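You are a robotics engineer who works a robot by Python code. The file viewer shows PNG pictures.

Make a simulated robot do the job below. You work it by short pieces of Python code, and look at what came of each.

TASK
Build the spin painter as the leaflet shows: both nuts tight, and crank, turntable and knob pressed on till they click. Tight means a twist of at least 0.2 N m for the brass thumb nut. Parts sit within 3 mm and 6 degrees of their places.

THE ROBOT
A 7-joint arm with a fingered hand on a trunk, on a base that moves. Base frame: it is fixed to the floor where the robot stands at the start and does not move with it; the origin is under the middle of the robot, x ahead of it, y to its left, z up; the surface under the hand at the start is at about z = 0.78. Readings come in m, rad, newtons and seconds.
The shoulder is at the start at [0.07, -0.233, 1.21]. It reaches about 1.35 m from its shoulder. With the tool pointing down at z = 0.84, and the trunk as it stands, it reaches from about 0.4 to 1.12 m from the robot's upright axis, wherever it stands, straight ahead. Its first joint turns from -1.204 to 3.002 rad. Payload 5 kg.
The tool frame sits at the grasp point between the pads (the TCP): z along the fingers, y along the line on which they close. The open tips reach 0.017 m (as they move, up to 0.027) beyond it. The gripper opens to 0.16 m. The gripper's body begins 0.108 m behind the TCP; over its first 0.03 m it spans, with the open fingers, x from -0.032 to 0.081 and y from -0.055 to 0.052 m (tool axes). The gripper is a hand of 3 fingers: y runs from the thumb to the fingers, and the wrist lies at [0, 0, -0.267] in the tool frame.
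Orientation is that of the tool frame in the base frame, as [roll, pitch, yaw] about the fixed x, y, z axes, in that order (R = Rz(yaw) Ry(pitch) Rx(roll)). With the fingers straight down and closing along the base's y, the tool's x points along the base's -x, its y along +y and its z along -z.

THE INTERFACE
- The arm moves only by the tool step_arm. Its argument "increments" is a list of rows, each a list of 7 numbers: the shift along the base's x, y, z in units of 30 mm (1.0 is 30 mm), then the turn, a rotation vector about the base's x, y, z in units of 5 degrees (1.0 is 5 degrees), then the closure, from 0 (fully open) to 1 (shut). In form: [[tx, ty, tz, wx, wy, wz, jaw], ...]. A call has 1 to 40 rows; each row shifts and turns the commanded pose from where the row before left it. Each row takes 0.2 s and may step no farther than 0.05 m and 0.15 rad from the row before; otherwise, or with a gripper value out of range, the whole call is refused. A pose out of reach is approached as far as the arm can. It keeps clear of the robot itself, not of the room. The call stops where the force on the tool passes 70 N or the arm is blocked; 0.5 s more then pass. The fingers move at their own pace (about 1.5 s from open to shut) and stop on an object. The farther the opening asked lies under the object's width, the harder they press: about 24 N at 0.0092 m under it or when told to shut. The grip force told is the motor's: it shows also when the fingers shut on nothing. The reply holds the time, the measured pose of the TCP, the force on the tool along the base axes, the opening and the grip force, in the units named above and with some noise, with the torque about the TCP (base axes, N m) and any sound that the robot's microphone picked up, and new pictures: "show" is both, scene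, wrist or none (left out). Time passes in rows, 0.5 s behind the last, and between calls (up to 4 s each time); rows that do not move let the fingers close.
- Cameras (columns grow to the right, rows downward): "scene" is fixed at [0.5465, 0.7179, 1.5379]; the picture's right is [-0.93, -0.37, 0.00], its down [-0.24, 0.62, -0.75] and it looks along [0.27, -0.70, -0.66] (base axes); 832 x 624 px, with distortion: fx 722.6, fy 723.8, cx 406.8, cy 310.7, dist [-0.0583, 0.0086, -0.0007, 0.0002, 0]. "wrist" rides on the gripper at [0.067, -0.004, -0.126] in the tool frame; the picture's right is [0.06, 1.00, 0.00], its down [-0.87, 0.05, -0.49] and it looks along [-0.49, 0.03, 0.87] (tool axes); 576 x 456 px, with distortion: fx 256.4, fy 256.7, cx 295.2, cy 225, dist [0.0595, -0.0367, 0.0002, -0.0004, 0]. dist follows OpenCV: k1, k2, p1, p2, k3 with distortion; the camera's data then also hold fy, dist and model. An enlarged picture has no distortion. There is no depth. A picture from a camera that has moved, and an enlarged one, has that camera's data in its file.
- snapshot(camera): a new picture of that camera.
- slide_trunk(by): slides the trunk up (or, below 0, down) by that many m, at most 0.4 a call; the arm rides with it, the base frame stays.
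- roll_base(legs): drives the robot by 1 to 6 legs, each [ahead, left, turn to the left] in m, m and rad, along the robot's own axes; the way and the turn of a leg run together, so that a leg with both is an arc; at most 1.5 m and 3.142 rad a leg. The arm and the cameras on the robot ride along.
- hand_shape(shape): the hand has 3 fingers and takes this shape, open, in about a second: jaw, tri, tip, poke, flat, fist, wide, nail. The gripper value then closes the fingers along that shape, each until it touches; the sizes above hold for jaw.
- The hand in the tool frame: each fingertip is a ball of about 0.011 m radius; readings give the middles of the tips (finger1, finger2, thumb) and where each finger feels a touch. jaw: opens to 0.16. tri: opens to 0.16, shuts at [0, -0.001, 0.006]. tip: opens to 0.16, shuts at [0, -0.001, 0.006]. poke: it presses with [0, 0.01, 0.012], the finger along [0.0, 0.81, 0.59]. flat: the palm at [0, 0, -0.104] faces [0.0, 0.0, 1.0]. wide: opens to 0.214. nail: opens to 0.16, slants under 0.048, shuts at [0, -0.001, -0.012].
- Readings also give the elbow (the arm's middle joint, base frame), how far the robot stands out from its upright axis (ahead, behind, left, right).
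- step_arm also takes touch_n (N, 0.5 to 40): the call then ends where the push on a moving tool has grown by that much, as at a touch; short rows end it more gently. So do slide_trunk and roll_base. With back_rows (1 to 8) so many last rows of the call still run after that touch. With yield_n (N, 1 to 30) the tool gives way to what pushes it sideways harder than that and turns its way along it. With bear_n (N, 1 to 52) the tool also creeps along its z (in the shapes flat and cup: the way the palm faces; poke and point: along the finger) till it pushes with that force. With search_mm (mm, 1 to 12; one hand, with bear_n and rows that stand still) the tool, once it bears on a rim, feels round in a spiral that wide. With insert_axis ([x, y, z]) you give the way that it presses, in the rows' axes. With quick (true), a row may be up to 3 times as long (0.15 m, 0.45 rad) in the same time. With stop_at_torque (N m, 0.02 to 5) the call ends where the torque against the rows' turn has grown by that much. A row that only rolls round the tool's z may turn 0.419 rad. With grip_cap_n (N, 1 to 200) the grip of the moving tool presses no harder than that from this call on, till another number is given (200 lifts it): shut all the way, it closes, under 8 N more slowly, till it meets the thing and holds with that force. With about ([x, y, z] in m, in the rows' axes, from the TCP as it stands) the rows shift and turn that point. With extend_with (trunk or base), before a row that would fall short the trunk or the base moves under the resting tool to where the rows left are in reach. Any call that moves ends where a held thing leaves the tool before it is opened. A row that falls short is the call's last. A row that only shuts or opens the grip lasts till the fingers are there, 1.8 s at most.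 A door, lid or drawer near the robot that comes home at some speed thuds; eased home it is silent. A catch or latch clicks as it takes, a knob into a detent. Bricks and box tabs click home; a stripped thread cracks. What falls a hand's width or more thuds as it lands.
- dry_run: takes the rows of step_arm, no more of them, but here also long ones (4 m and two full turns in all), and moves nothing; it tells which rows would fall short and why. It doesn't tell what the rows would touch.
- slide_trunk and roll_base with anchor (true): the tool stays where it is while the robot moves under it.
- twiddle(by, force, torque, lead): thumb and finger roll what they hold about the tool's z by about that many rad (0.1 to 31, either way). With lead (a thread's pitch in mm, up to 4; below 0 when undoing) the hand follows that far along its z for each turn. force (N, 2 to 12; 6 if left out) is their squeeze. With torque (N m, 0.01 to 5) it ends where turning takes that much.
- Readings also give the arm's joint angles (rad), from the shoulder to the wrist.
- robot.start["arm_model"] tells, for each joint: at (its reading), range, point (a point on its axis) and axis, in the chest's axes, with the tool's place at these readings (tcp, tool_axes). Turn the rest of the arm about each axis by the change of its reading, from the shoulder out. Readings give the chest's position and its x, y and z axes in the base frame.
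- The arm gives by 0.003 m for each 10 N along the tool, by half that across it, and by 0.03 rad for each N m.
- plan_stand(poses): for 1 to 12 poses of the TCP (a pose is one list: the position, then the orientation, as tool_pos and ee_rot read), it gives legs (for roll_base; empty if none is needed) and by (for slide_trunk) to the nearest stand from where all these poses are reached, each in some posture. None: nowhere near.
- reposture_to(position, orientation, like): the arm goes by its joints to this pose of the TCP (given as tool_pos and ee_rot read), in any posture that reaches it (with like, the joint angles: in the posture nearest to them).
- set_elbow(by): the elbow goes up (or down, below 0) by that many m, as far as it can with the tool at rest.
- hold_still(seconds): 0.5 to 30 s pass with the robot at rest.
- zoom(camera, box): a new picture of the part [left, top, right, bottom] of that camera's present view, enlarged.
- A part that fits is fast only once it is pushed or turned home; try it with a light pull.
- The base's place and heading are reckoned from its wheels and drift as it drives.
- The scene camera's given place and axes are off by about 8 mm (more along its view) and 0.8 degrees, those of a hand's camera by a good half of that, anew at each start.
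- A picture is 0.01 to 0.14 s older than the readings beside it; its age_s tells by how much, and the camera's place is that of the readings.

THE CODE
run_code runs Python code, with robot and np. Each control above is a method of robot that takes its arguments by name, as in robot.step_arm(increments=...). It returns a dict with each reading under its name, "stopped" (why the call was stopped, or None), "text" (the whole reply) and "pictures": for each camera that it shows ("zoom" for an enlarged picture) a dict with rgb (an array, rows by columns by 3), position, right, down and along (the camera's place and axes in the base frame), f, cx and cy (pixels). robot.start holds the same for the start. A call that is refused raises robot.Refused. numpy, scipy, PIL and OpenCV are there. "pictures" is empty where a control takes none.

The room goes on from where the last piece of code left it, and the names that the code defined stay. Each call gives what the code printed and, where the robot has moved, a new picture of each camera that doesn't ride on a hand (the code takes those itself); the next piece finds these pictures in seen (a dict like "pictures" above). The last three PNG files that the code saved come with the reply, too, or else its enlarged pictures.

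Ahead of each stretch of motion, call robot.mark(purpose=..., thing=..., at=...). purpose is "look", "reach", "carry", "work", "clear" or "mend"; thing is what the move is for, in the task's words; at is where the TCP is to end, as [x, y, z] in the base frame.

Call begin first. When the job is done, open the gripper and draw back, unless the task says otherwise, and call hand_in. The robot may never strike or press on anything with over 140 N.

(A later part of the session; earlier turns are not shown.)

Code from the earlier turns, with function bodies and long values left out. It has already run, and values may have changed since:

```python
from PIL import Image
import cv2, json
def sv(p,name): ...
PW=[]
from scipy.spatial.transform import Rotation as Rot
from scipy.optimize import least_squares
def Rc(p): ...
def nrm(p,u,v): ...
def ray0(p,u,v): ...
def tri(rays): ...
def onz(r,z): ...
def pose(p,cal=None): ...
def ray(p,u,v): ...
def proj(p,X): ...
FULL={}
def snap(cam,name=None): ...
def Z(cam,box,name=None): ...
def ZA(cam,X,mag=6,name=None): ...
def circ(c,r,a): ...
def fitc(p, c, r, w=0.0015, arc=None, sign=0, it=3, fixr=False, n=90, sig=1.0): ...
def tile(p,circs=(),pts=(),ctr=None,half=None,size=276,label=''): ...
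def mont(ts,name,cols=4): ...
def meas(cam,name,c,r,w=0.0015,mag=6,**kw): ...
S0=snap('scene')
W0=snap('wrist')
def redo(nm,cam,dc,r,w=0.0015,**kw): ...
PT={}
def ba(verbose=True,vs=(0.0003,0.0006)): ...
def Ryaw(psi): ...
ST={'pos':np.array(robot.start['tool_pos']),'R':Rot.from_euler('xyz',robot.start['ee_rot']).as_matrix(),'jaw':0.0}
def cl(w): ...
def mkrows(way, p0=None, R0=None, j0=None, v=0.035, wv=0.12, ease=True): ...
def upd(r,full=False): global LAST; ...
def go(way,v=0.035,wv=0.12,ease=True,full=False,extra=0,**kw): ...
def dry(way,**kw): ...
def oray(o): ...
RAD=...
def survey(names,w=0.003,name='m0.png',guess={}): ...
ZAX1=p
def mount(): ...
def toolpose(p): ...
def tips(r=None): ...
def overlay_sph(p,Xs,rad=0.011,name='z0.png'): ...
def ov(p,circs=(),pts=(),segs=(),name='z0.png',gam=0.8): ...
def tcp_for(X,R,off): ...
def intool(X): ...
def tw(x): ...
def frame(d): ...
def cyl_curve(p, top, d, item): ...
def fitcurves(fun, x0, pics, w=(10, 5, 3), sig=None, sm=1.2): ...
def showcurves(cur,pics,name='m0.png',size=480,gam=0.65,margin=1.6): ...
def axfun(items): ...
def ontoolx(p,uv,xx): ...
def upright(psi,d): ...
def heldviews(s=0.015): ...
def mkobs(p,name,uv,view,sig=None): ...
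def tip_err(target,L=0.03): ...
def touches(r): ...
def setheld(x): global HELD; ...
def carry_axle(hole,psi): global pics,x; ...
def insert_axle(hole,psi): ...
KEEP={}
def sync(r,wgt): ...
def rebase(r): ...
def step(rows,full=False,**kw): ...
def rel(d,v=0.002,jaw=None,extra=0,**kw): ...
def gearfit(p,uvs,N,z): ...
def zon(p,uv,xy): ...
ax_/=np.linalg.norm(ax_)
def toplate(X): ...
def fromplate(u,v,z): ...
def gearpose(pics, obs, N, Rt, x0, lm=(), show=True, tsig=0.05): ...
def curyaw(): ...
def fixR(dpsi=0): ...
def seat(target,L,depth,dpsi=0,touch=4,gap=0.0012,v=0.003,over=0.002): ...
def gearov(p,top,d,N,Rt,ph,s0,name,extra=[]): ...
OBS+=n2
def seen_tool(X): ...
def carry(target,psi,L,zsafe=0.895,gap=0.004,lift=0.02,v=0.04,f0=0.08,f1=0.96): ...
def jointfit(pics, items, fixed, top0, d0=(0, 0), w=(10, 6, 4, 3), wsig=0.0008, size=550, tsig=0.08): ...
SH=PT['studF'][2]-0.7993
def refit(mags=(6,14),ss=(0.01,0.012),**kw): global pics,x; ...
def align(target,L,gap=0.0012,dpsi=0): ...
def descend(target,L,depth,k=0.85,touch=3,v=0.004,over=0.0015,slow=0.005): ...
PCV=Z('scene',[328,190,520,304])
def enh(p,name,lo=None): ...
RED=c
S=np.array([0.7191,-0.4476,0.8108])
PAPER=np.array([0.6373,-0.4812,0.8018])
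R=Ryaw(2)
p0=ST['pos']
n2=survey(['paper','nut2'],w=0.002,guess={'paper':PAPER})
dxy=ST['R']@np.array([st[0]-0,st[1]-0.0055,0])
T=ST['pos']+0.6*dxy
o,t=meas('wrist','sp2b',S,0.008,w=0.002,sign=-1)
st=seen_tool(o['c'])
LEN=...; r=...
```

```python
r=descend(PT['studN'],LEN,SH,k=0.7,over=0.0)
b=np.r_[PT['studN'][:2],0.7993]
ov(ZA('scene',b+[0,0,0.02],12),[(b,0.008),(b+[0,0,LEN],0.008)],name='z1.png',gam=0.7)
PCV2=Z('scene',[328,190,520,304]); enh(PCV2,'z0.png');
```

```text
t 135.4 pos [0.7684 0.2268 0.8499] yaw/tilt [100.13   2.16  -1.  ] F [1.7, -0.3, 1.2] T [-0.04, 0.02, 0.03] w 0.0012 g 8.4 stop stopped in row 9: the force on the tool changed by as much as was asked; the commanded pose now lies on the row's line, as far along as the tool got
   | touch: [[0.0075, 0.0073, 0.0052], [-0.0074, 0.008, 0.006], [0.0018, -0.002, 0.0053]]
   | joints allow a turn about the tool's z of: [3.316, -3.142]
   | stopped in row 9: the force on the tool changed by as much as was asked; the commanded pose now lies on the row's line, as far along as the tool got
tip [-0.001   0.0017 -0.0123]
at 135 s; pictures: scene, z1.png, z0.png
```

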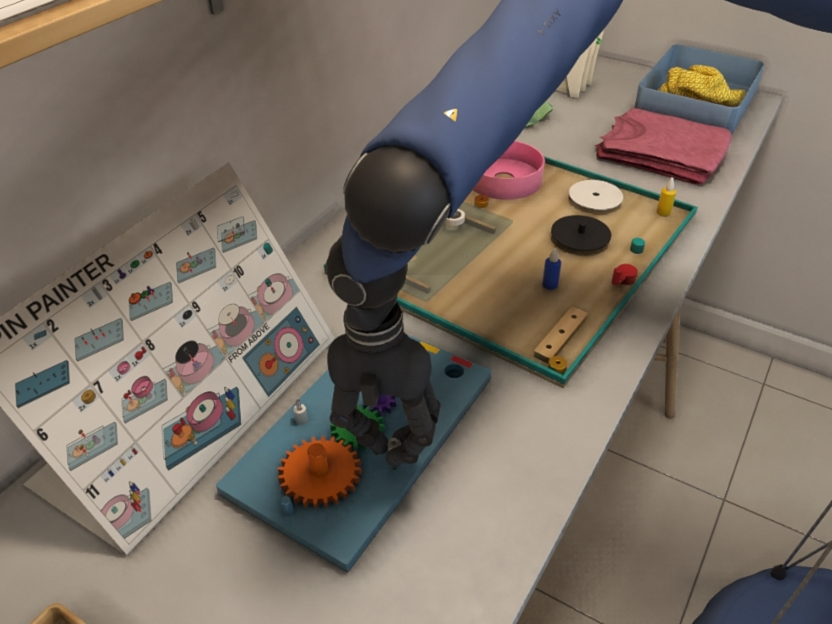

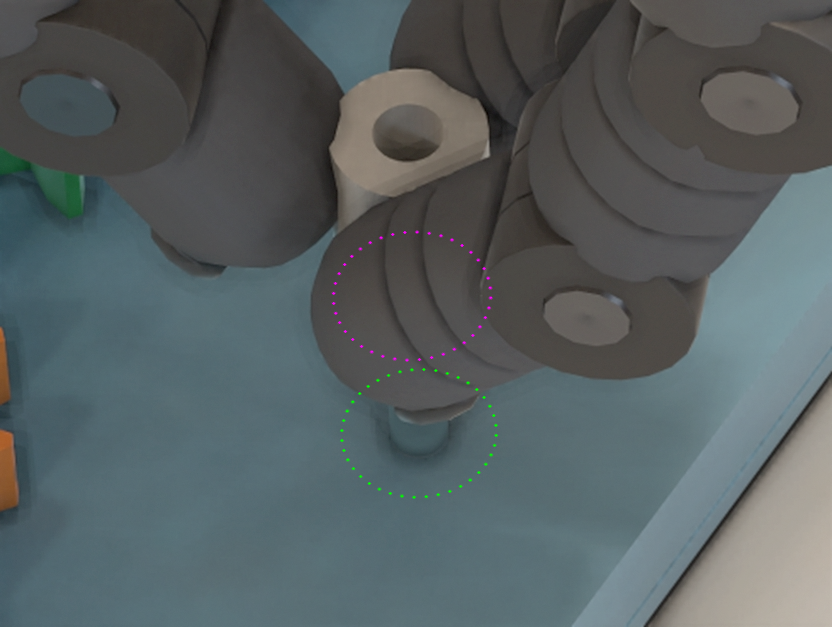

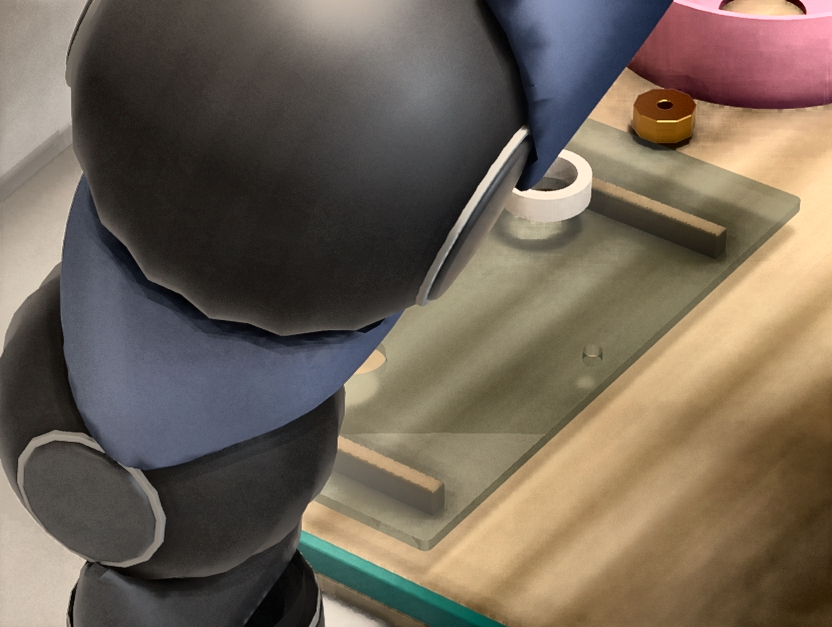

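```python
p0=ST['pos']+[0.0009,-0.0008,0]
r=go([(p0,None,None,0.0015),(p0-[0,0,SH-0.0123],None,None,0.004)],ease=False,touch_n=4)
print(tip_err(PT['studN'],LEN))
ov(ZA('scene',b+[0,0,0.02],12),[(b,0.008),(b+[0,0,LEN],0.008)],name='z1.png',gam=0.7);
```

```text
t 137.5 pos [0.7704 0.2247 0.8242] yaw/tilt [100.1    2.16  -0.94] F [0.9, 0.8, 0.1] T [-0.01, 0.04, -0.04] w 0.0005 g 7.9 stop None
   | touch: [[0.0085, 0.0073, 0.0067], [-0.0067, 0.0081, 0.0056], [0.0023, -0.0019, 0.0049]]
   | joints allow a turn about the tool's z of: [3.316, -3.142]
   err mm [ 0.7 -1.4  0.5] mrad [ 1.1 -0.1 -0.5] est [0.7695 0.2253 0.8237]
[ 0.00008912  0.00043559 -0.03848444]
at 138 s; pictures: scene, z1.png
```

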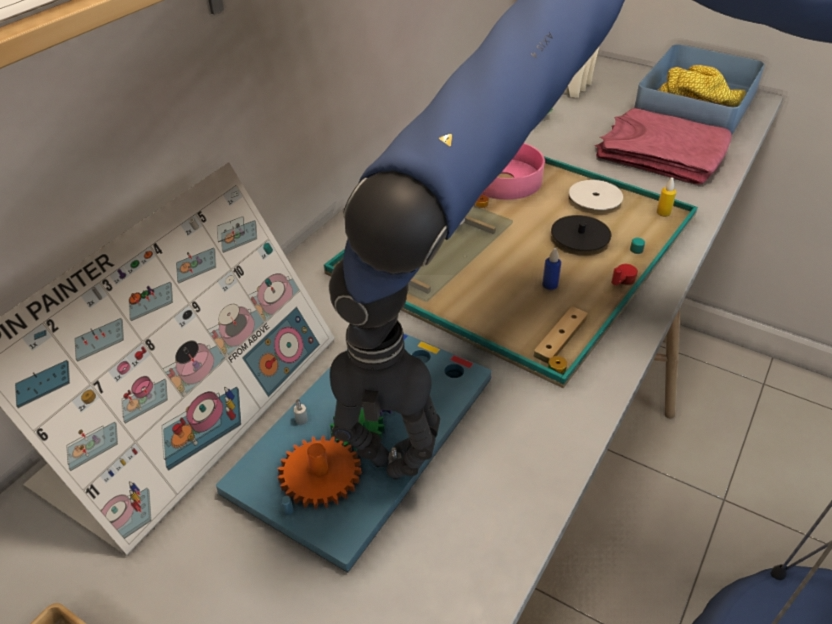

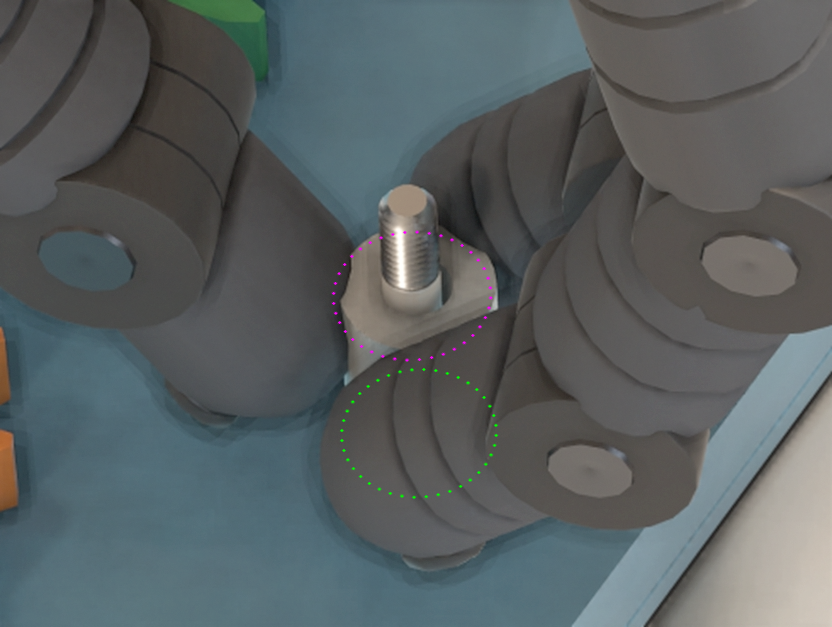

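```python
for p in PW: p['cam']='wrist'
W0['cam']='wrist'
PK=Z('scene',[535,345,590,390],'z0.png')
mont([cv2.resize(KEEP['nut1_w']['rgb'],(576,454)),ZAX1['rgb']],'m0.png',2); ZAX1['cam']='wrist'
im=enh(PW[1],None); Image.fromarray(cv2.resize(im[260:454,330:576],None,fx=3.3,fy=3.3,interpolation=cv2.INTER_CUBIC)).save('z1.png')
```

```text
at 138 s; pictures: z0.png, m0.png, z1.png
```

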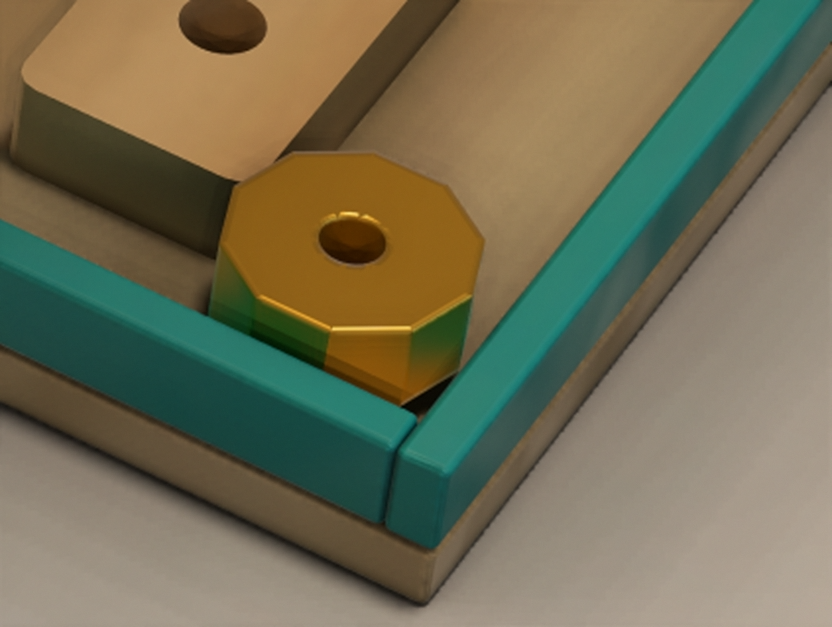

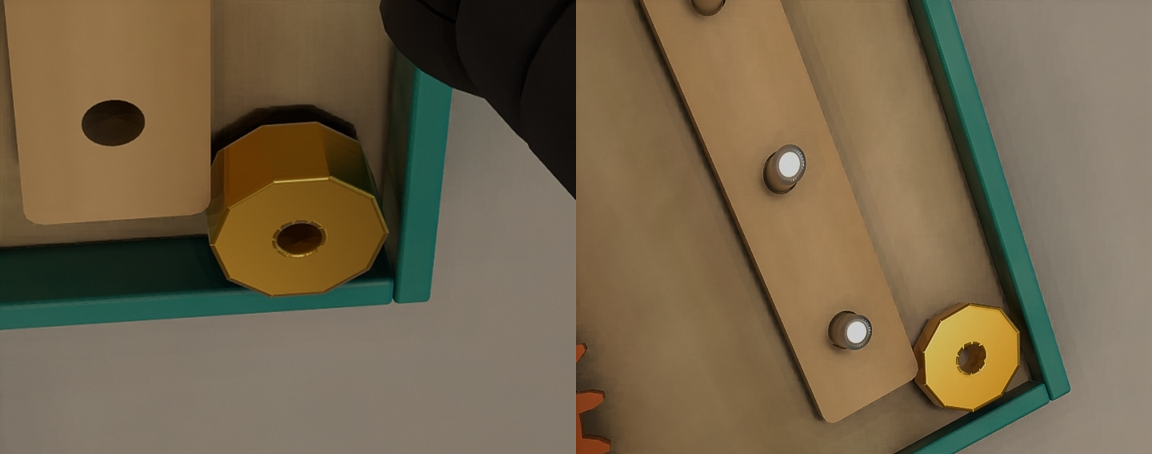

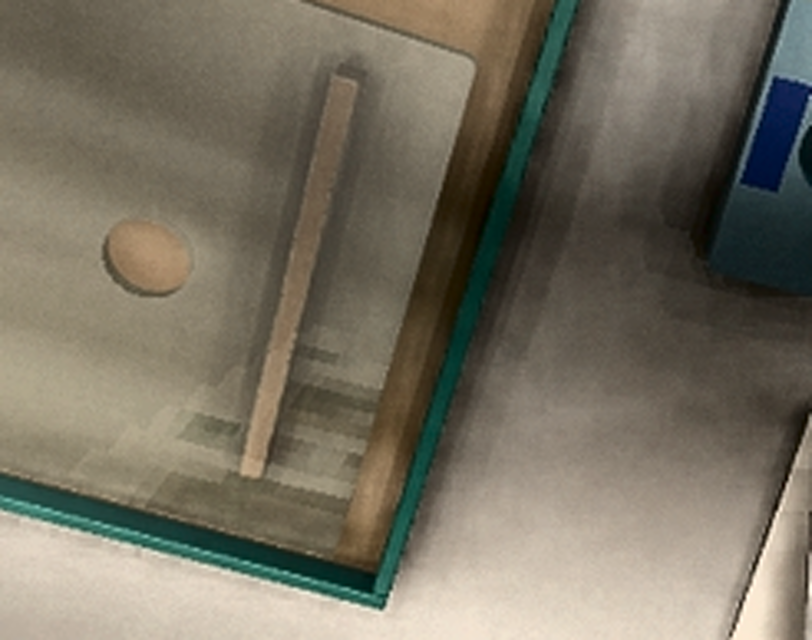

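```python
X,e=tri([ray(PK,444,474),ray(ZAX1,494,391),ray(KEEP['nut1_w'],431,300),ray(KEEP['nut1_w2'],357,327)]); print('wall outer corner top',X,np.round(e,4)); WZ=X[2]
print('wall foot',zon(PK,(435,550),X),'tray foot',zon(PK,(428,604),X))
print('inner corner',onz(ray(PK,417,413),WZ), 'inner edge pt',onz(ray(PK,752,0),WZ),'end wall inner',onz(ray(PK,0,224),WZ))
print('block corner',onz(ray(PK,243,186),0.799),onz(ray(PK,403,0),0.799),onz(ray(PK,17,82),0.799))
ZC=0.8043
C={nm:onz(ray(PCV,*uv),ZC) for nm,uv in dict(c1=(802,198),c2=(426,543),c3=(58,374),c4=(457,66),hF=(289.5,224),hN=(592.5,351),hO=(354.5,354)).items()}
cu=(PT['ring']-C['hO'])[:2]; print('ring-hO',np.linalg.norm(cu),np.degrees(np.arctan2(cu[1],cu[0]))); cu/=np.linalg.norm(cu); cv_=np.array([-cu[1],cu[0]])
cc=PT['ring'][:2]-0.052*cu
def tocov(X): v=np.array(X[:2])-cc; return np.array([v@cu,v@cv_]).round(4)
for k,v in C.items(): print(k,v.round(4),tocov(v))
for uv in ((22,389),(495,14),(250,207)): print('far wall inner top',tocov(onz(ray(PCV,*uv),WZ)))
for uv in ((0,388),(478,12)): print('far wall outer top',tocov(onz(ray(PCV,*uv),WZ)))
print('end wall',tocov(onz(ray(PCV,503,625),WZ)),'red',tocov(RED),'nut2',tocov(PT['nut2']))
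for uv in ((145,357),(155,351),(433,490),(444,483),(440,127),(449,121),(718,233),(726,227)): print('rail',tocov(onz(ray(PCV,*uv),0.799)))
a=onz(ray(S0,334,340),0.781); b=onz(ray(S0,126,553),0.781); print('leaflet foot',toplate(a),toplate(b))
for uv in [(230,165)]:
    o,d=ray(S0,*uv); t=(toplate(a)[0]-(o[:2]-PT['h_grn'][:2])@ax_)/(d[:2]@ax_); X=o+t*d; print('leaflet top',toplate(X),X[2])
```

```text
wall outer corner top [0.59664891 0.00307464 0.7989592 ] [0.0003 0.0007 0.0014 0.0005]
wall foot (np.float64(0.788), np.float64(0.0002)) tray foot (np.float64(0.78), np.float64(0.0005))
inner corner [ 0.60118085 -0.0042457   0.7989592 ] inner edge pt [ 0.58056343 -0.07477089  0.7989592 ] end wall inner [ 0.646629   -0.01605849  0.7989592 ]
block corner [ 0.62450049 -0.02981001  0.799     ] [ 0.6147623  -0.06241888  0.799     ] [ 0.64981406 -0.03682499  0.799     ]
ring-hO 0.13182454989416495 -105.71649455878874
c1 [ 0.7607 -0.3414  0.8043] [ 0.1112 -0.0875]
c2 [ 0.8326 -0.0848  0.8043] [-0.1553 -0.0878]
c3 [ 1.     -0.1312  0.8043] [-0.156   0.0859]
c4 [ 0.928  -0.3901  0.8043] [0.1128 0.0867]
hF [ 0.9528 -0.2543  0.8043] [-0.0247  0.0738]
hN [ 0.8105 -0.2137  0.8043] [-0.0252 -0.0742]
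hO [ 0.8967 -0.1812  0.8043] [-0.0798 -0.    ]
far wall inner top [-0.1662  0.096 ]
far wall inner top [0.1652 0.1025]
far wall inner top [-0.0183  0.0995]
far wall outer top [-0.1706  0.1034]
far wall outer top [0.1623 0.1098]
end wall [-0.1706 -0.132 ] red [0.1371 0.0673] nut2 [ 0.141  -0.0024]
rail [-0.123  0.07 ]
rail [-0.1177  0.0692]
rail [-0.1243 -0.0689]
rail [-0.1186 -0.0698]
rail [0.0758 0.0696]
rail [0.0818 0.0691]
rail [ 0.0768 -0.0687]
rail [ 0.0823 -0.0692]
leaflet foot [0.1351 0.1407] [-0.2819  0.1347]
leaflet top [0.1351 0.2917] 1.0380692133176856
at 138 s; pictures: none, as the robot has not moved
```

```python
robot.mark(purpose='clear',thing='second spacer',at=(ST['pos']+[0,0,0.06]).tolist())
r=step([[0,0,0.0003/0.03,0,0,0,cl(0.024)],[0,0,0,0,0,0,cl(0.024)]])
p0=ST['pos']
r=go([(p0+[0,0,0.04],None,None,0.02),(np.array([0.785,0.17,0.895]),Ryaw(96),cl(0.06))],v=0.035)
def fromcov(u,v,z): return np.r_[cc+u*cu+v*cv_,z]
R=Ryaw(74.3); T=fromcov(-0.020,-0.004,0.845)
robot.mark(purpose='reach',thing='clear cover',at=fromcov(-0.02,-0.004,0.81).tolist())
OPEN=0.16
def cl(w): return float(np.clip(1-w/OPEN,0,1))
def shape(s):
    global OPEN
    r=robot.hand_shape(shape=s); OPEN=0.214 if s=='wide' else 0.16; ST['jaw']=0.0; upd(r); sync(r,0.3); print(r['fingertips']); return r
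r=shape('wide'); p0=ST['pos']
r=go([(np.r_[(p0+0.9*(T-p0))[:2],0.885],R,cl(0.192)),(T,R,None,0.02)],v=0.042,extra=1); print(r['fingertips'])
snap('wrist','w0.png'); ZA('scene',tw([0,-0.1,0]),6,'z0.png'); ZA('scene',tw([0,0.1,0]),6,'z1.png');
```

```text
t 138.9 pos [0.7704 0.2243 0.8243] yaw/tilt [100.1    2.15  -0.92] F [0.7, 0.5, -0.1] T [-0.03, 0.02, -0.01] w 0.0235 g 0.0 stop None
   | joints allow a turn about the tool's z of: [3.316, -3.142]
   err mm [ 0.6 -1.8  0.3] mrad [ 1.4 -0.2 -0.5] est [0.7697 0.2249 0.824 ]
t 140.4 pos [0.7856 0.168  0.8927] yaw/tilt [96.12  0.1   0.03] F [-0.3, -0.4, -0.2] T [0.01, 0.02, -0.01] w 0.0578 g 0.1 stop None
   | joints allow a turn about the tool's z of: [3.316, -3.142]
   err mm [ 0.9 -2.5 -1.8] mrad [1.2 1.6 1.8] est [0.7854 0.1689 0.8937]
t 141.3 pos [0.7856 0.1676 0.8929] yaw/tilt [96.11  0.12 -0.04] F [-0.6, -0.4, 0.3] T [-0.01, 0.0, -0.01] w 0.1701 g 0.0 stop None
   err mm [ 0.9 -2.9 -1.7] mrad [-0.   2.   1.7] est [0.7854 0.1686 0.8935]
[[0.0147, 0.1148, -0.0089], [-0.0148, 0.1158, -0.0089], [0.0006, -0.1126, -0.0098]]
t 144.6 pos [ 0.8754 -0.2373  0.8452] yaw/tilt [74.26 -0.13  0.29] F [0.2, 0.6, 0.3] T [0.0, 0.01, -0.05] w 0.1915 g 0.1 stop None
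   | joints allow a turn about the tool's z of: [3.316, -2.793]
   err mm [ 0.1 -1.4 -1.2] mrad [ 6.2 -1.4  0.6] est [ 0.8763 -0.2372  0.8451]
[[0.016, 0.1055, -0.0035], [-0.0151, 0.1051, -0.0027], [0.0006, -0.1072, -0.0052]]
at 145 s; pictures: scene, w0.png, z0.png, z1.png
```

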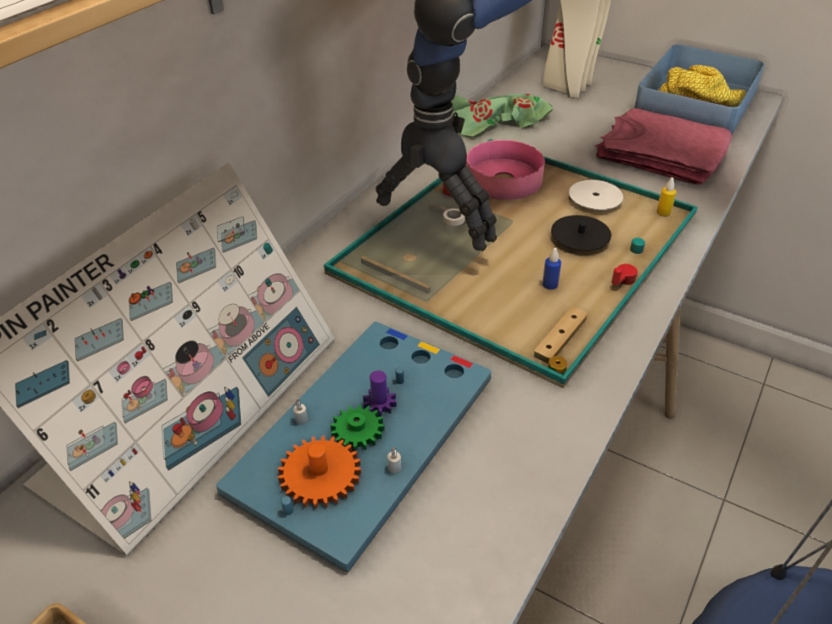

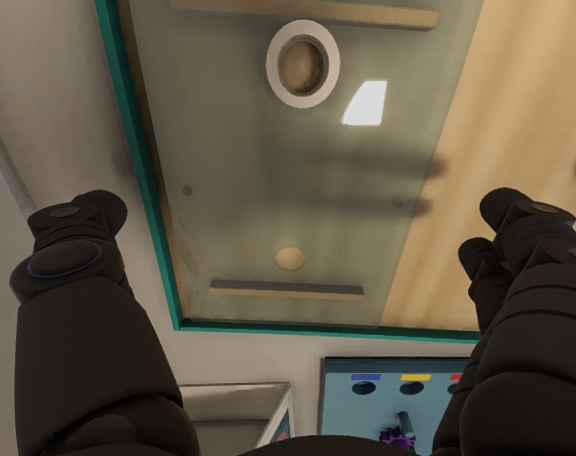

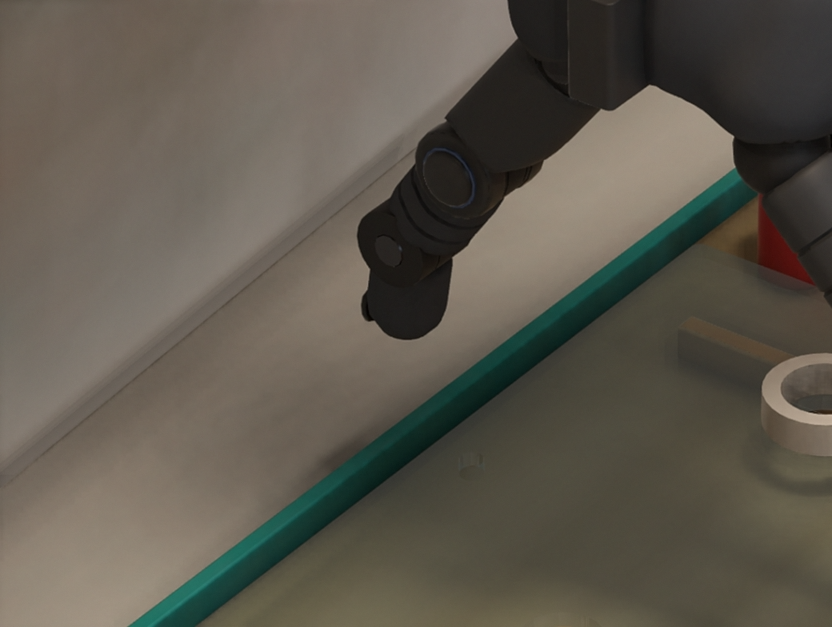

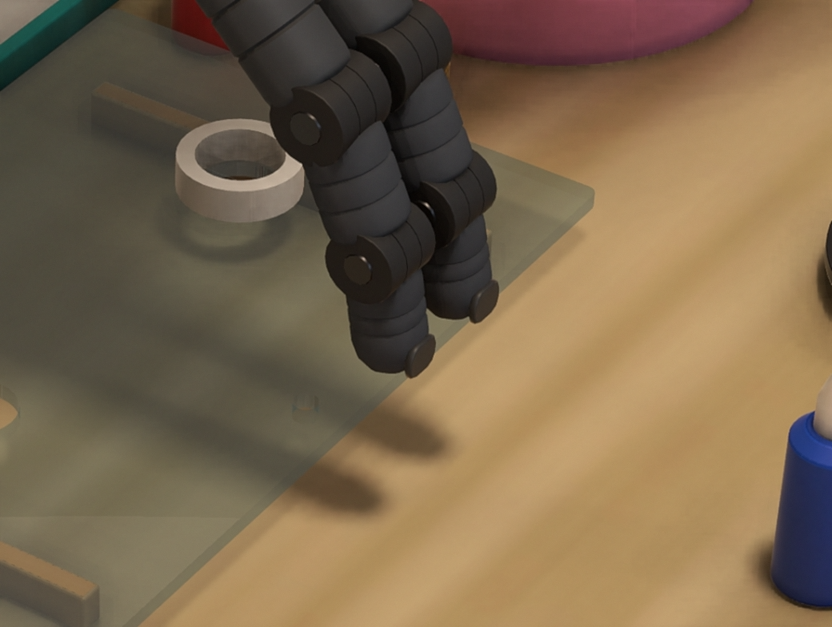

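```python
RAD['ring']=(0.019,-1)
n2=survey(['ring','wb','wy'],w=0.002); print([(o_['name'],(o_['c']-PT[o_['name']]).round(4)) for o_ in n2]); OBS+=n2
r=go([(fromcov(-0.02,-0.004,0.815),R,None,0.012),(fromcov(-0.02,-0.004,0.807),R,None,0.004),(fromcov(-0.02,-0.011,0.807),R,None,0.004),(fromcov(-0.02,-0.019,0.804),R,None,0.003)],ease=False,touch_n=9)
print(r['fingertips'])
snap('wrist','w0.png'); ZA('scene',tw([0,-0.1,0]),8,'z0.png');
```

```text
[('ring', array([-0.0011, -0.0003,  0.    ])), ('wb', array([-0.0011, -0.0004,  0.    ])), ('wy', array([-0.001 , -0.0005,  0.    ]))]
t 147.8 pos [ 0.8633 -0.2337  0.8066] yaw/tilt [74.24 -0.52 -0.24] F [2.1, -1.5, 1.7] T [-0.03, -0.16, -0.03] w 0.1924 g 0.0 stop None
   | touch: [-, -, [0.0, -0.1047, 0.0035]]
   | joints allow a turn about the tool's z of: [3.316, -2.793]
   err mm [ 1.1 -1.5  1.2] mrad [ 0.1 -9.6 -0.2] est [ 0.8624 -0.2336  0.8047]
[[0.0152, 0.106, -0.0035], [-0.0147, 0.1056, -0.0039], [0.0, -0.1092, -0.0072]]
at 148 s; pictures: scene, m0.png, w0.png, z0.png
```

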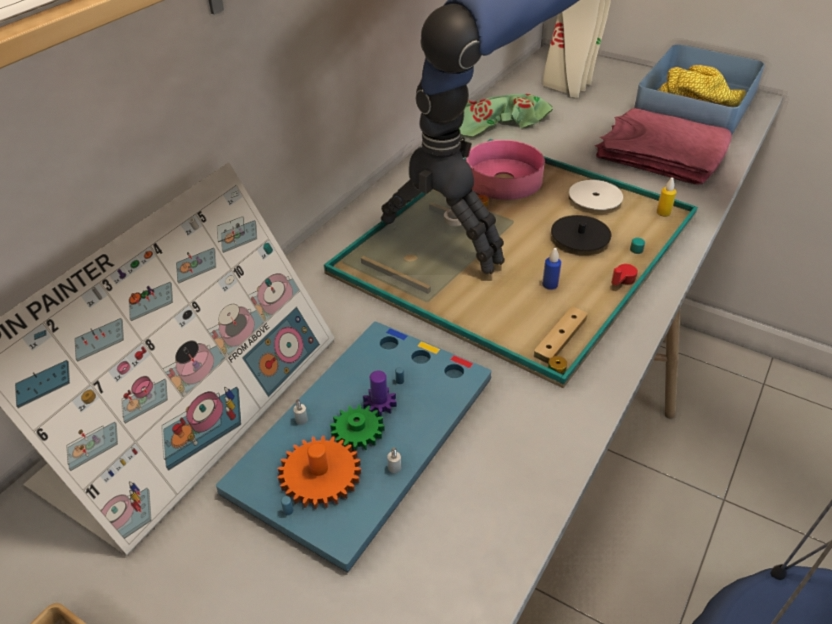

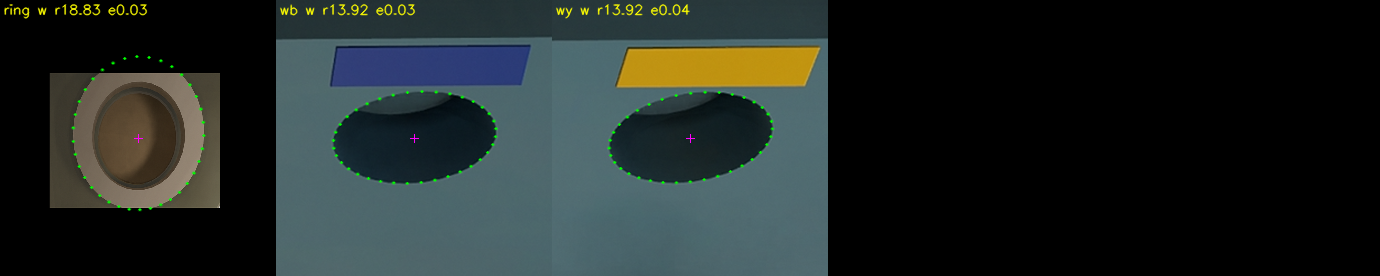

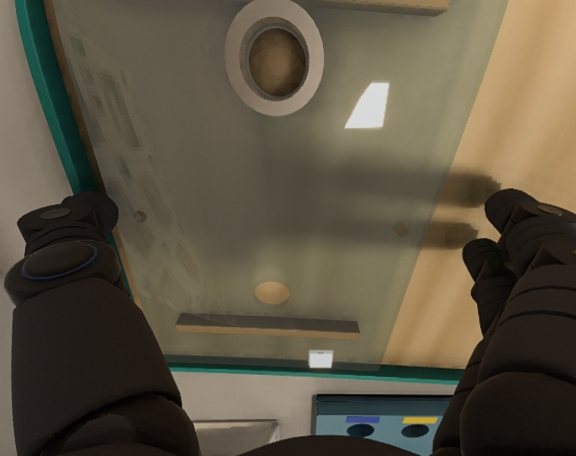

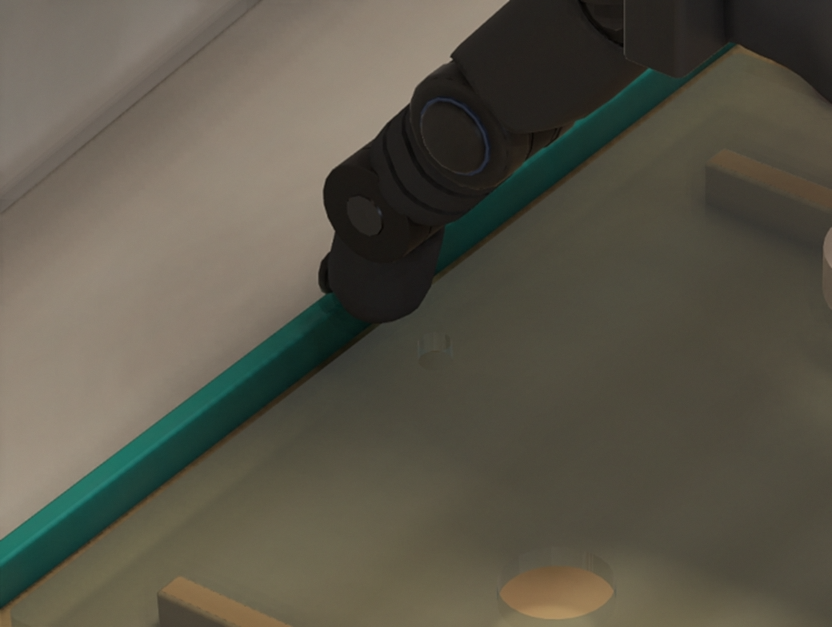

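```python
def ringpos(z=0.8156,guess=None):
    g=PT['ring'] if guess is None else guess
    p=ZA('wrist',g,3); c,r_,e,_=fitc(p,[g[0],g[1],z],0.019,0.004,sign=-1,arc=[(-150,150)]); return c,r_,e
o,t=meas('scene','ring',PT['ring'],0.019,w=0.002,sign=-1); print(tocov(o['c']),ringpos())
robot.mark(purpose='work',thing='clear cover',at=fromcov(-0.02,-0.028,0.801).tolist())
r=go([(fromcov(-0.02,-0.0145,0.8012),R,None,0.002),(fromcov(-0.02,-0.028,0.8005),R,None,0.003)],ease=False,touch_n=10)
print(r['fingertips'])
snap('wrist','w0.png'); ZA('scene',tw([0,-0.1,0]),8,'z0.png');
```

```text
[ 0.0518 -0.0016] (array([ 0.85932394, -0.30766737,  0.8156    ]), np.float64(0.018926608326879393), 2.1861902078139372e-05)
t 149.9 pos [ 0.8552 -0.232   0.8014] yaw/tilt [74.24 -0.05 -0.07] F [0.5, 0.1, 0.3] T [0.0, -0.04, 0.02] w 0.1896 g 0.0 stop None
   | touch: [-, -, [0.0003, -0.096, -0.0038]]
   | joints allow a turn about the tool's z of: [3.316, -2.793]
   err mm [ 1.5 -2.4  0.1] mrad [ 1.8 -4.  -0.4] est [ 0.8538 -0.2314  0.8007]
[[0.0152, 0.106, -0.0035], [-0.0147, 0.1056, -0.0039], [-0.0005, -0.1071, -0.0053]]
at 150 s; pictures: scene, w0.png, z0.png
```

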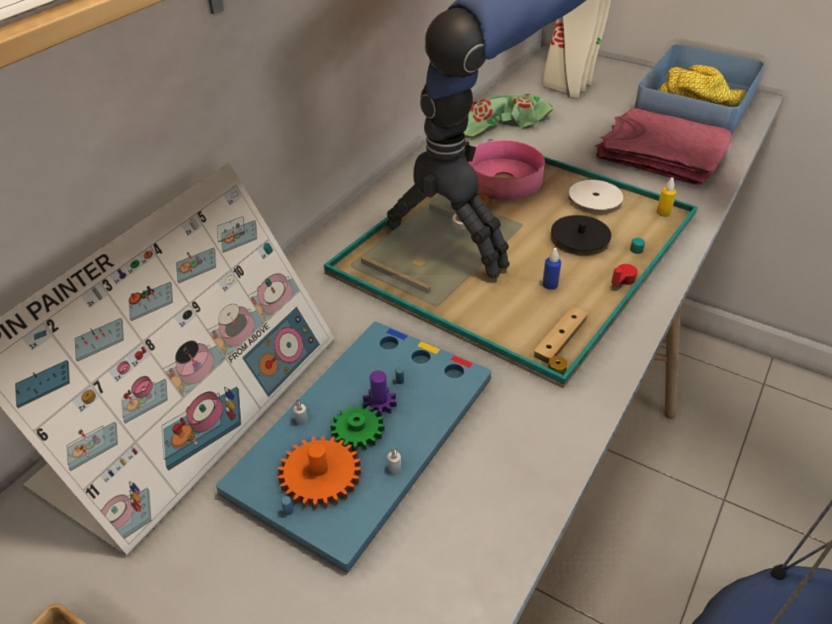

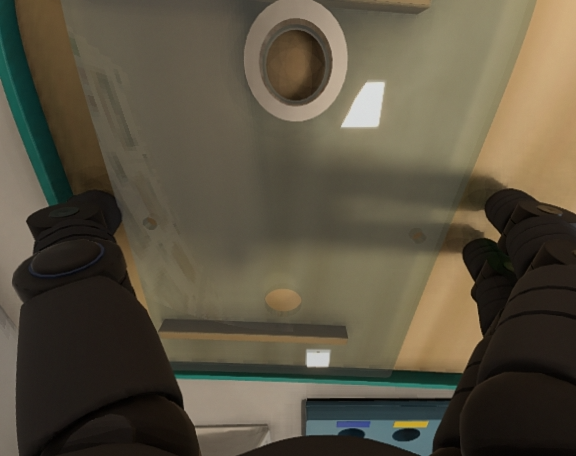

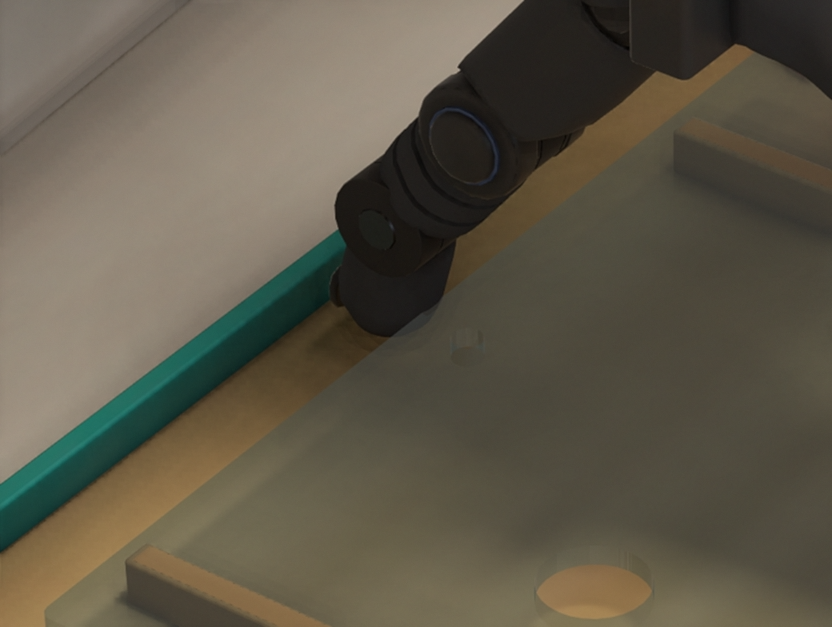

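```python
c,r_,e=ringpos(guess=PT['ring']-0.018*np.r_[cv_,0]); print(tocov(c),r_,e)
robot.mark(purpose='reach',thing='clear cover',at=fromcov(-0.02,-0.019,0.803).tolist())
rows=mkrows([(fromcov(-0.02,-0.0195,0.803),R,cl(0.176))],v=0.003,ease=False)+[[0,0,0,0,0,0,1.0]]
r=step(rows,grip_cap_n=20); print(r['fingertips'])
snap('wrist','w0.png'); ZA('scene',tw([0,-0.1,0]),8,'z0.png'); ZA('scene',tw([0,0.1,0]),8,'z1.png');
```

```text
[ 0.0517 -0.0181] 0.018952415272030912 1.992078614727541e-05
t 151.3 pos [ 0.8612 -0.2341  0.8038] yaw/tilt [74.26 -0.18 -0.  ] F [-1.1, -0.8, 0.5] T [-0.02, -0.03, 0.0] w 0.1836 g 20.3 stop None
   | touch: [[0.0147, 0.0901, -0.0011], [-0.0154, 0.0897, -0.001], [0.0006, -0.0867, 0.0004]]
   | joints allow a turn about the tool's z of: [3.316, -2.793]
   err mm [ 0.2 -2.3  0.4] mrad [ 2.6 -6.6 -0.5] est [ 0.8615 -0.2336  0.8032]
[[0.015, 0.0976, -0.0001], [-0.0152, 0.0982, 0.0006], [-0.0001, -0.096, 0.001]]
at 151 s; pictures: scene, w0.png, z0.png, z1.png
```

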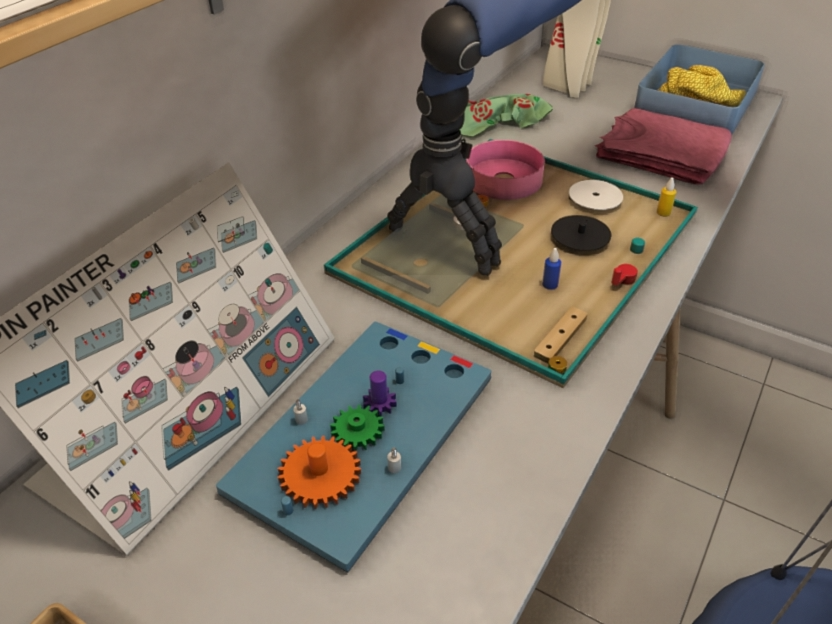

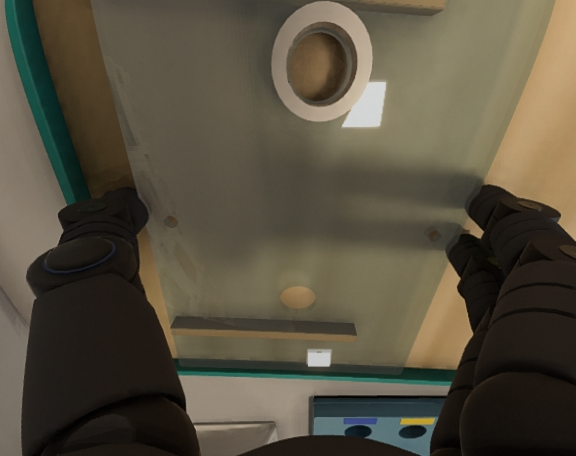

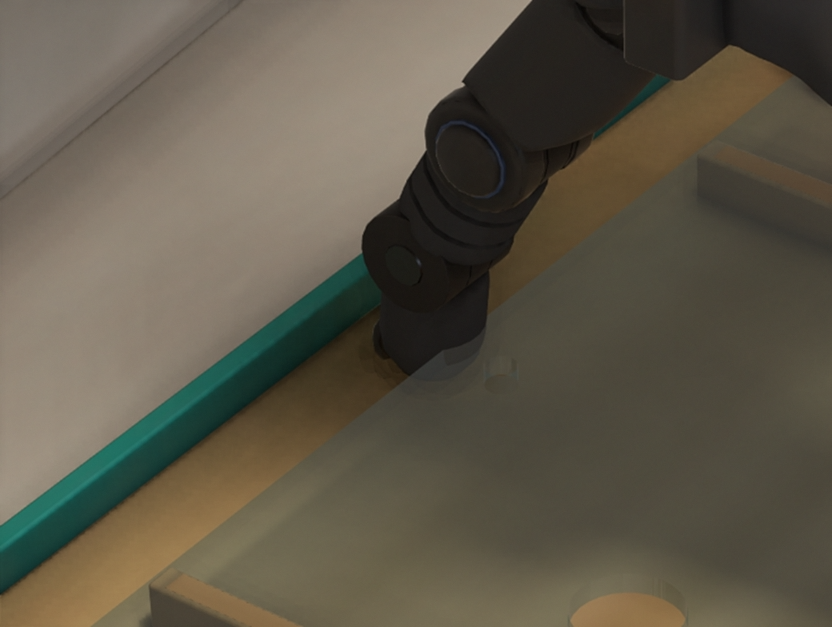

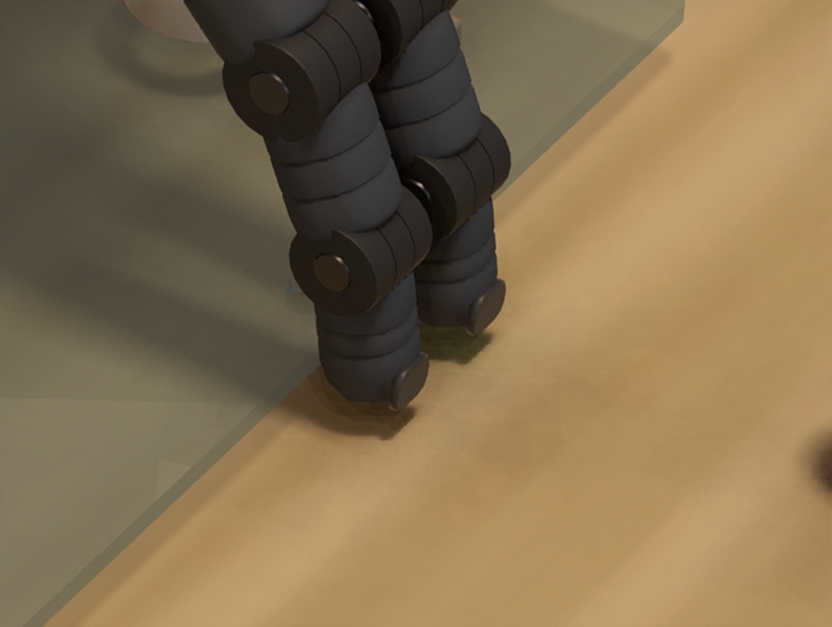

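```python
robot.mark(purpose='carry',thing='clear cover',at=[0.835,0.204,0.826])
CV0=FULL['wrist']
r=rel([0,0.002,0.022],v=0.005,extra=2); print(r['fingertips'])
snap('wrist','w0.png')
g=tw([0.072,0.004,-0.0115])
PR=ZA('wrist',g,3); PO=ZA('wrist',tw([-0.06,0.002,0]),6); PFh=ZA('wrist',tw([-0.005,-0.072,0]),8); PNh=ZA('wrist',tw([-0.005,0.076,0]),8)
mont([enh(p,None) for p in (PR,PO,PFh,PNh)],'m0.png',2)
```

```text
t 152.8 pos [ 0.8604 -0.2316  0.8251] yaw/tilt [74.26 -0.01  0.06] F [-0.4, -1.4, -3.5] T [-0.03, -0.02, -0.01] w 0.1744 g 19.8 stop None
   | mean force: [-0.04, 0.02, -2.82]
   | touch: [[0.0149, 0.0895, 0.0013], [-0.0152, 0.0884, 0.0009], [-0.0005, -0.087, 0.0016]]
   | joints allow a turn about the tool's z of: [3.316, -2.793]
   err mm [-0.5 -2.  -0.5] mrad [ 3.7 -3.5 -0.4] est [ 0.8612 -0.2316  0.8251]
[[0.0147, 0.0967, 0.0024], [-0.0149, 0.0967, 0.0021], [0.0001, -0.0966, 0.0019]]
at 153 s; pictures: scene, w0.png, m0.png
```

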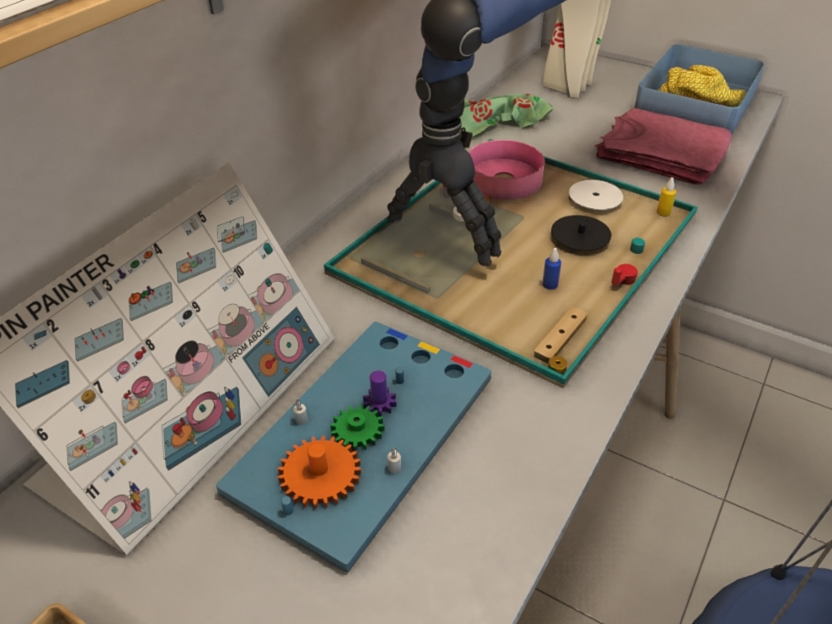

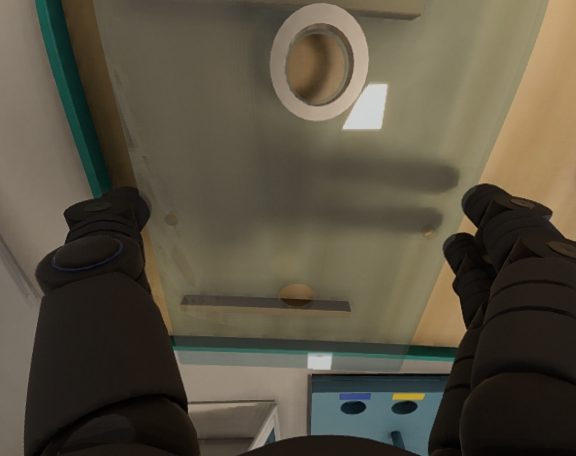

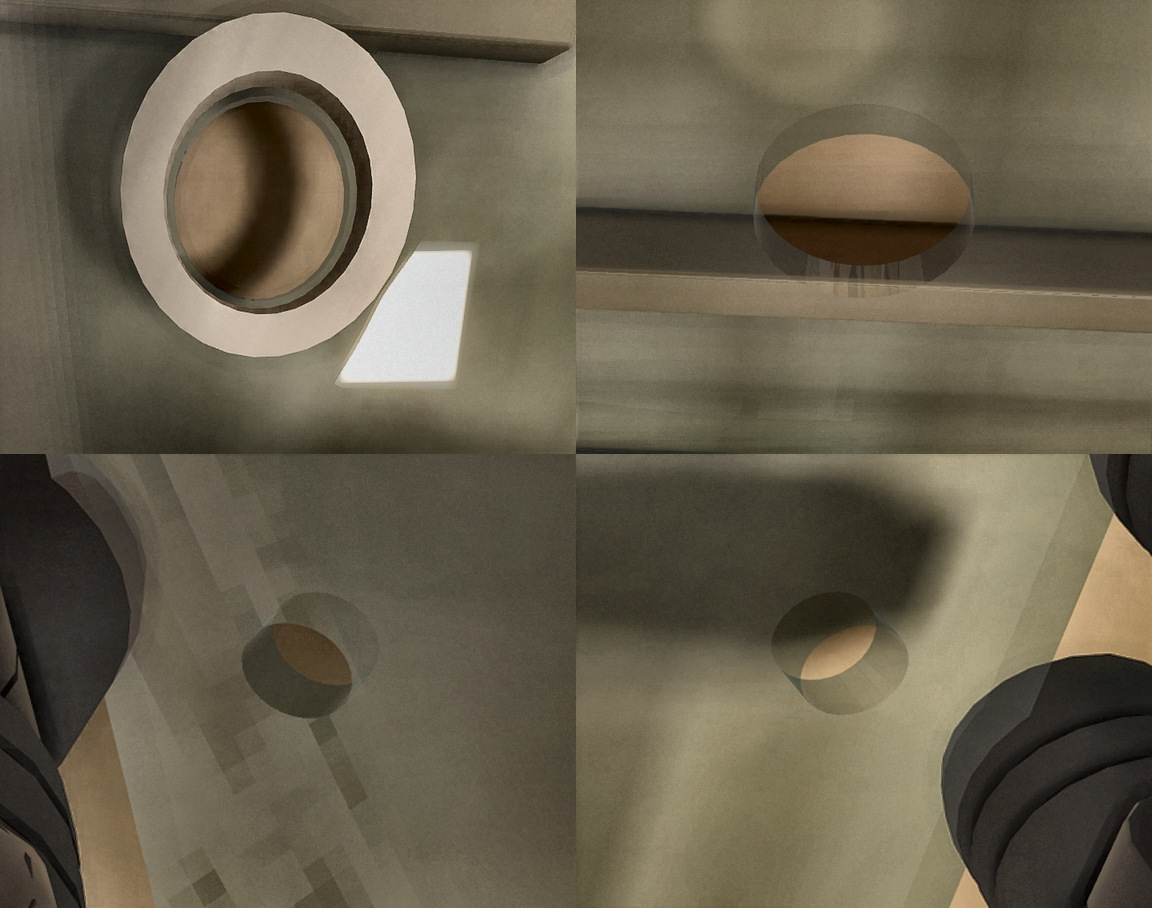

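```python
TH=0.005
def covR(x): return Rot.from_rotvec([x[3],x[4],0]).as_matrix()@Rot.from_euler('z',x[5]).as_matrix()
def covc(x,u,v,z,r,a0=0,a1=360,n=40):
    a=np.radians(np.linspace(a0,a1,n)); return x[:3]+np.c_[u+r*np.cos(a),v+r*np.sin(a),np.full(n,z)]@covR(x).T
def covfun(x):
    rO,rS,rR,hR=x[6:10]
    return [(0,covc(x,0.052,0,hR,0.019)),(0,covc(x,0.052,0,hR,rR)),(1,covc(x,-0.08,0,0,rO,-70,70)),(1,covc(x,-0.08,0,-TH,rO,110,250)),
            (2,covc(x,-0.025,0.074,0,rS)),(2,covc(x,-0.025,0.074,-TH,rS)),(3,covc(x,-0.025,-0.074,0,rS)),(3,covc(x,-0.025,-0.074,-TH,rS))]
pics=[PR,PO,PFh,PNh]
P3=[(0.052,0,0.0113),(-0.08,0,-TH/2),(-0.025,0.074,-TH/2),(-0.025,-0.074,-TH/2)]; uv=[(269,189),(288,200),(311,201),(263,199)]
so=least_squares(lambda x:np.concatenate([proj(p,x[:3]+covR(x)@np.array(X))-u for p,X,u in zip(pics,P3,uv)]),[*tw([0.02,0.002,0]),0,0,np.radians(-105.7)],x_scale=1e-3); print(so.x.round(4),so.fun.round(1))
x,sd,e=fitcurves(covfun,[*so.x,0.012,0.004,0.0134,0.0113],pics,w=(8,5,3),sig=np.array([.01,.01,.01,.05,.05,.05,.001,.001,.001,.0003]))
print(x.round(4),np.degrees(x[3:6]),sd.round(4),e); showcurves(covfun(x),pics,size=340,margin=1.2)
tp,tR=toolpose(FULL['wrist']); COV={'p':tR.T@(x[:3]-tp),'R':tR.T@covR(x)}; print(COV); XC=x.copy()
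```

```text
[ 0.854  -0.2503  0.8235  0.0037  0.0008 -1.844 ] [-0.1  7.7 -0.1  2.1 -2.2 -2.8  2.4 -2.8]
[ 0.8542 -0.25    0.8232  0.0039  0.0023 -1.8436  0.0124  0.0038  0.0135  0.0106] [   0.22337611    0.13250134 -105.62818396] [0.     0.     0.     0.0004 0.0003 0.0002 0.     0.     0.     0.0001] 0.0268442907019267
{'p': array([0.0194499 , 0.00094719, 0.00186293]), 'R': array([[ 0.99999595, -0.00195355,  0.0020702 ],
       [-0.00194716, -0.99999334, -0.00308609],
       [ 0.00207622,  0.00308205, -0.9999931 ]])}
at 153 s; pictures: m0.png
```

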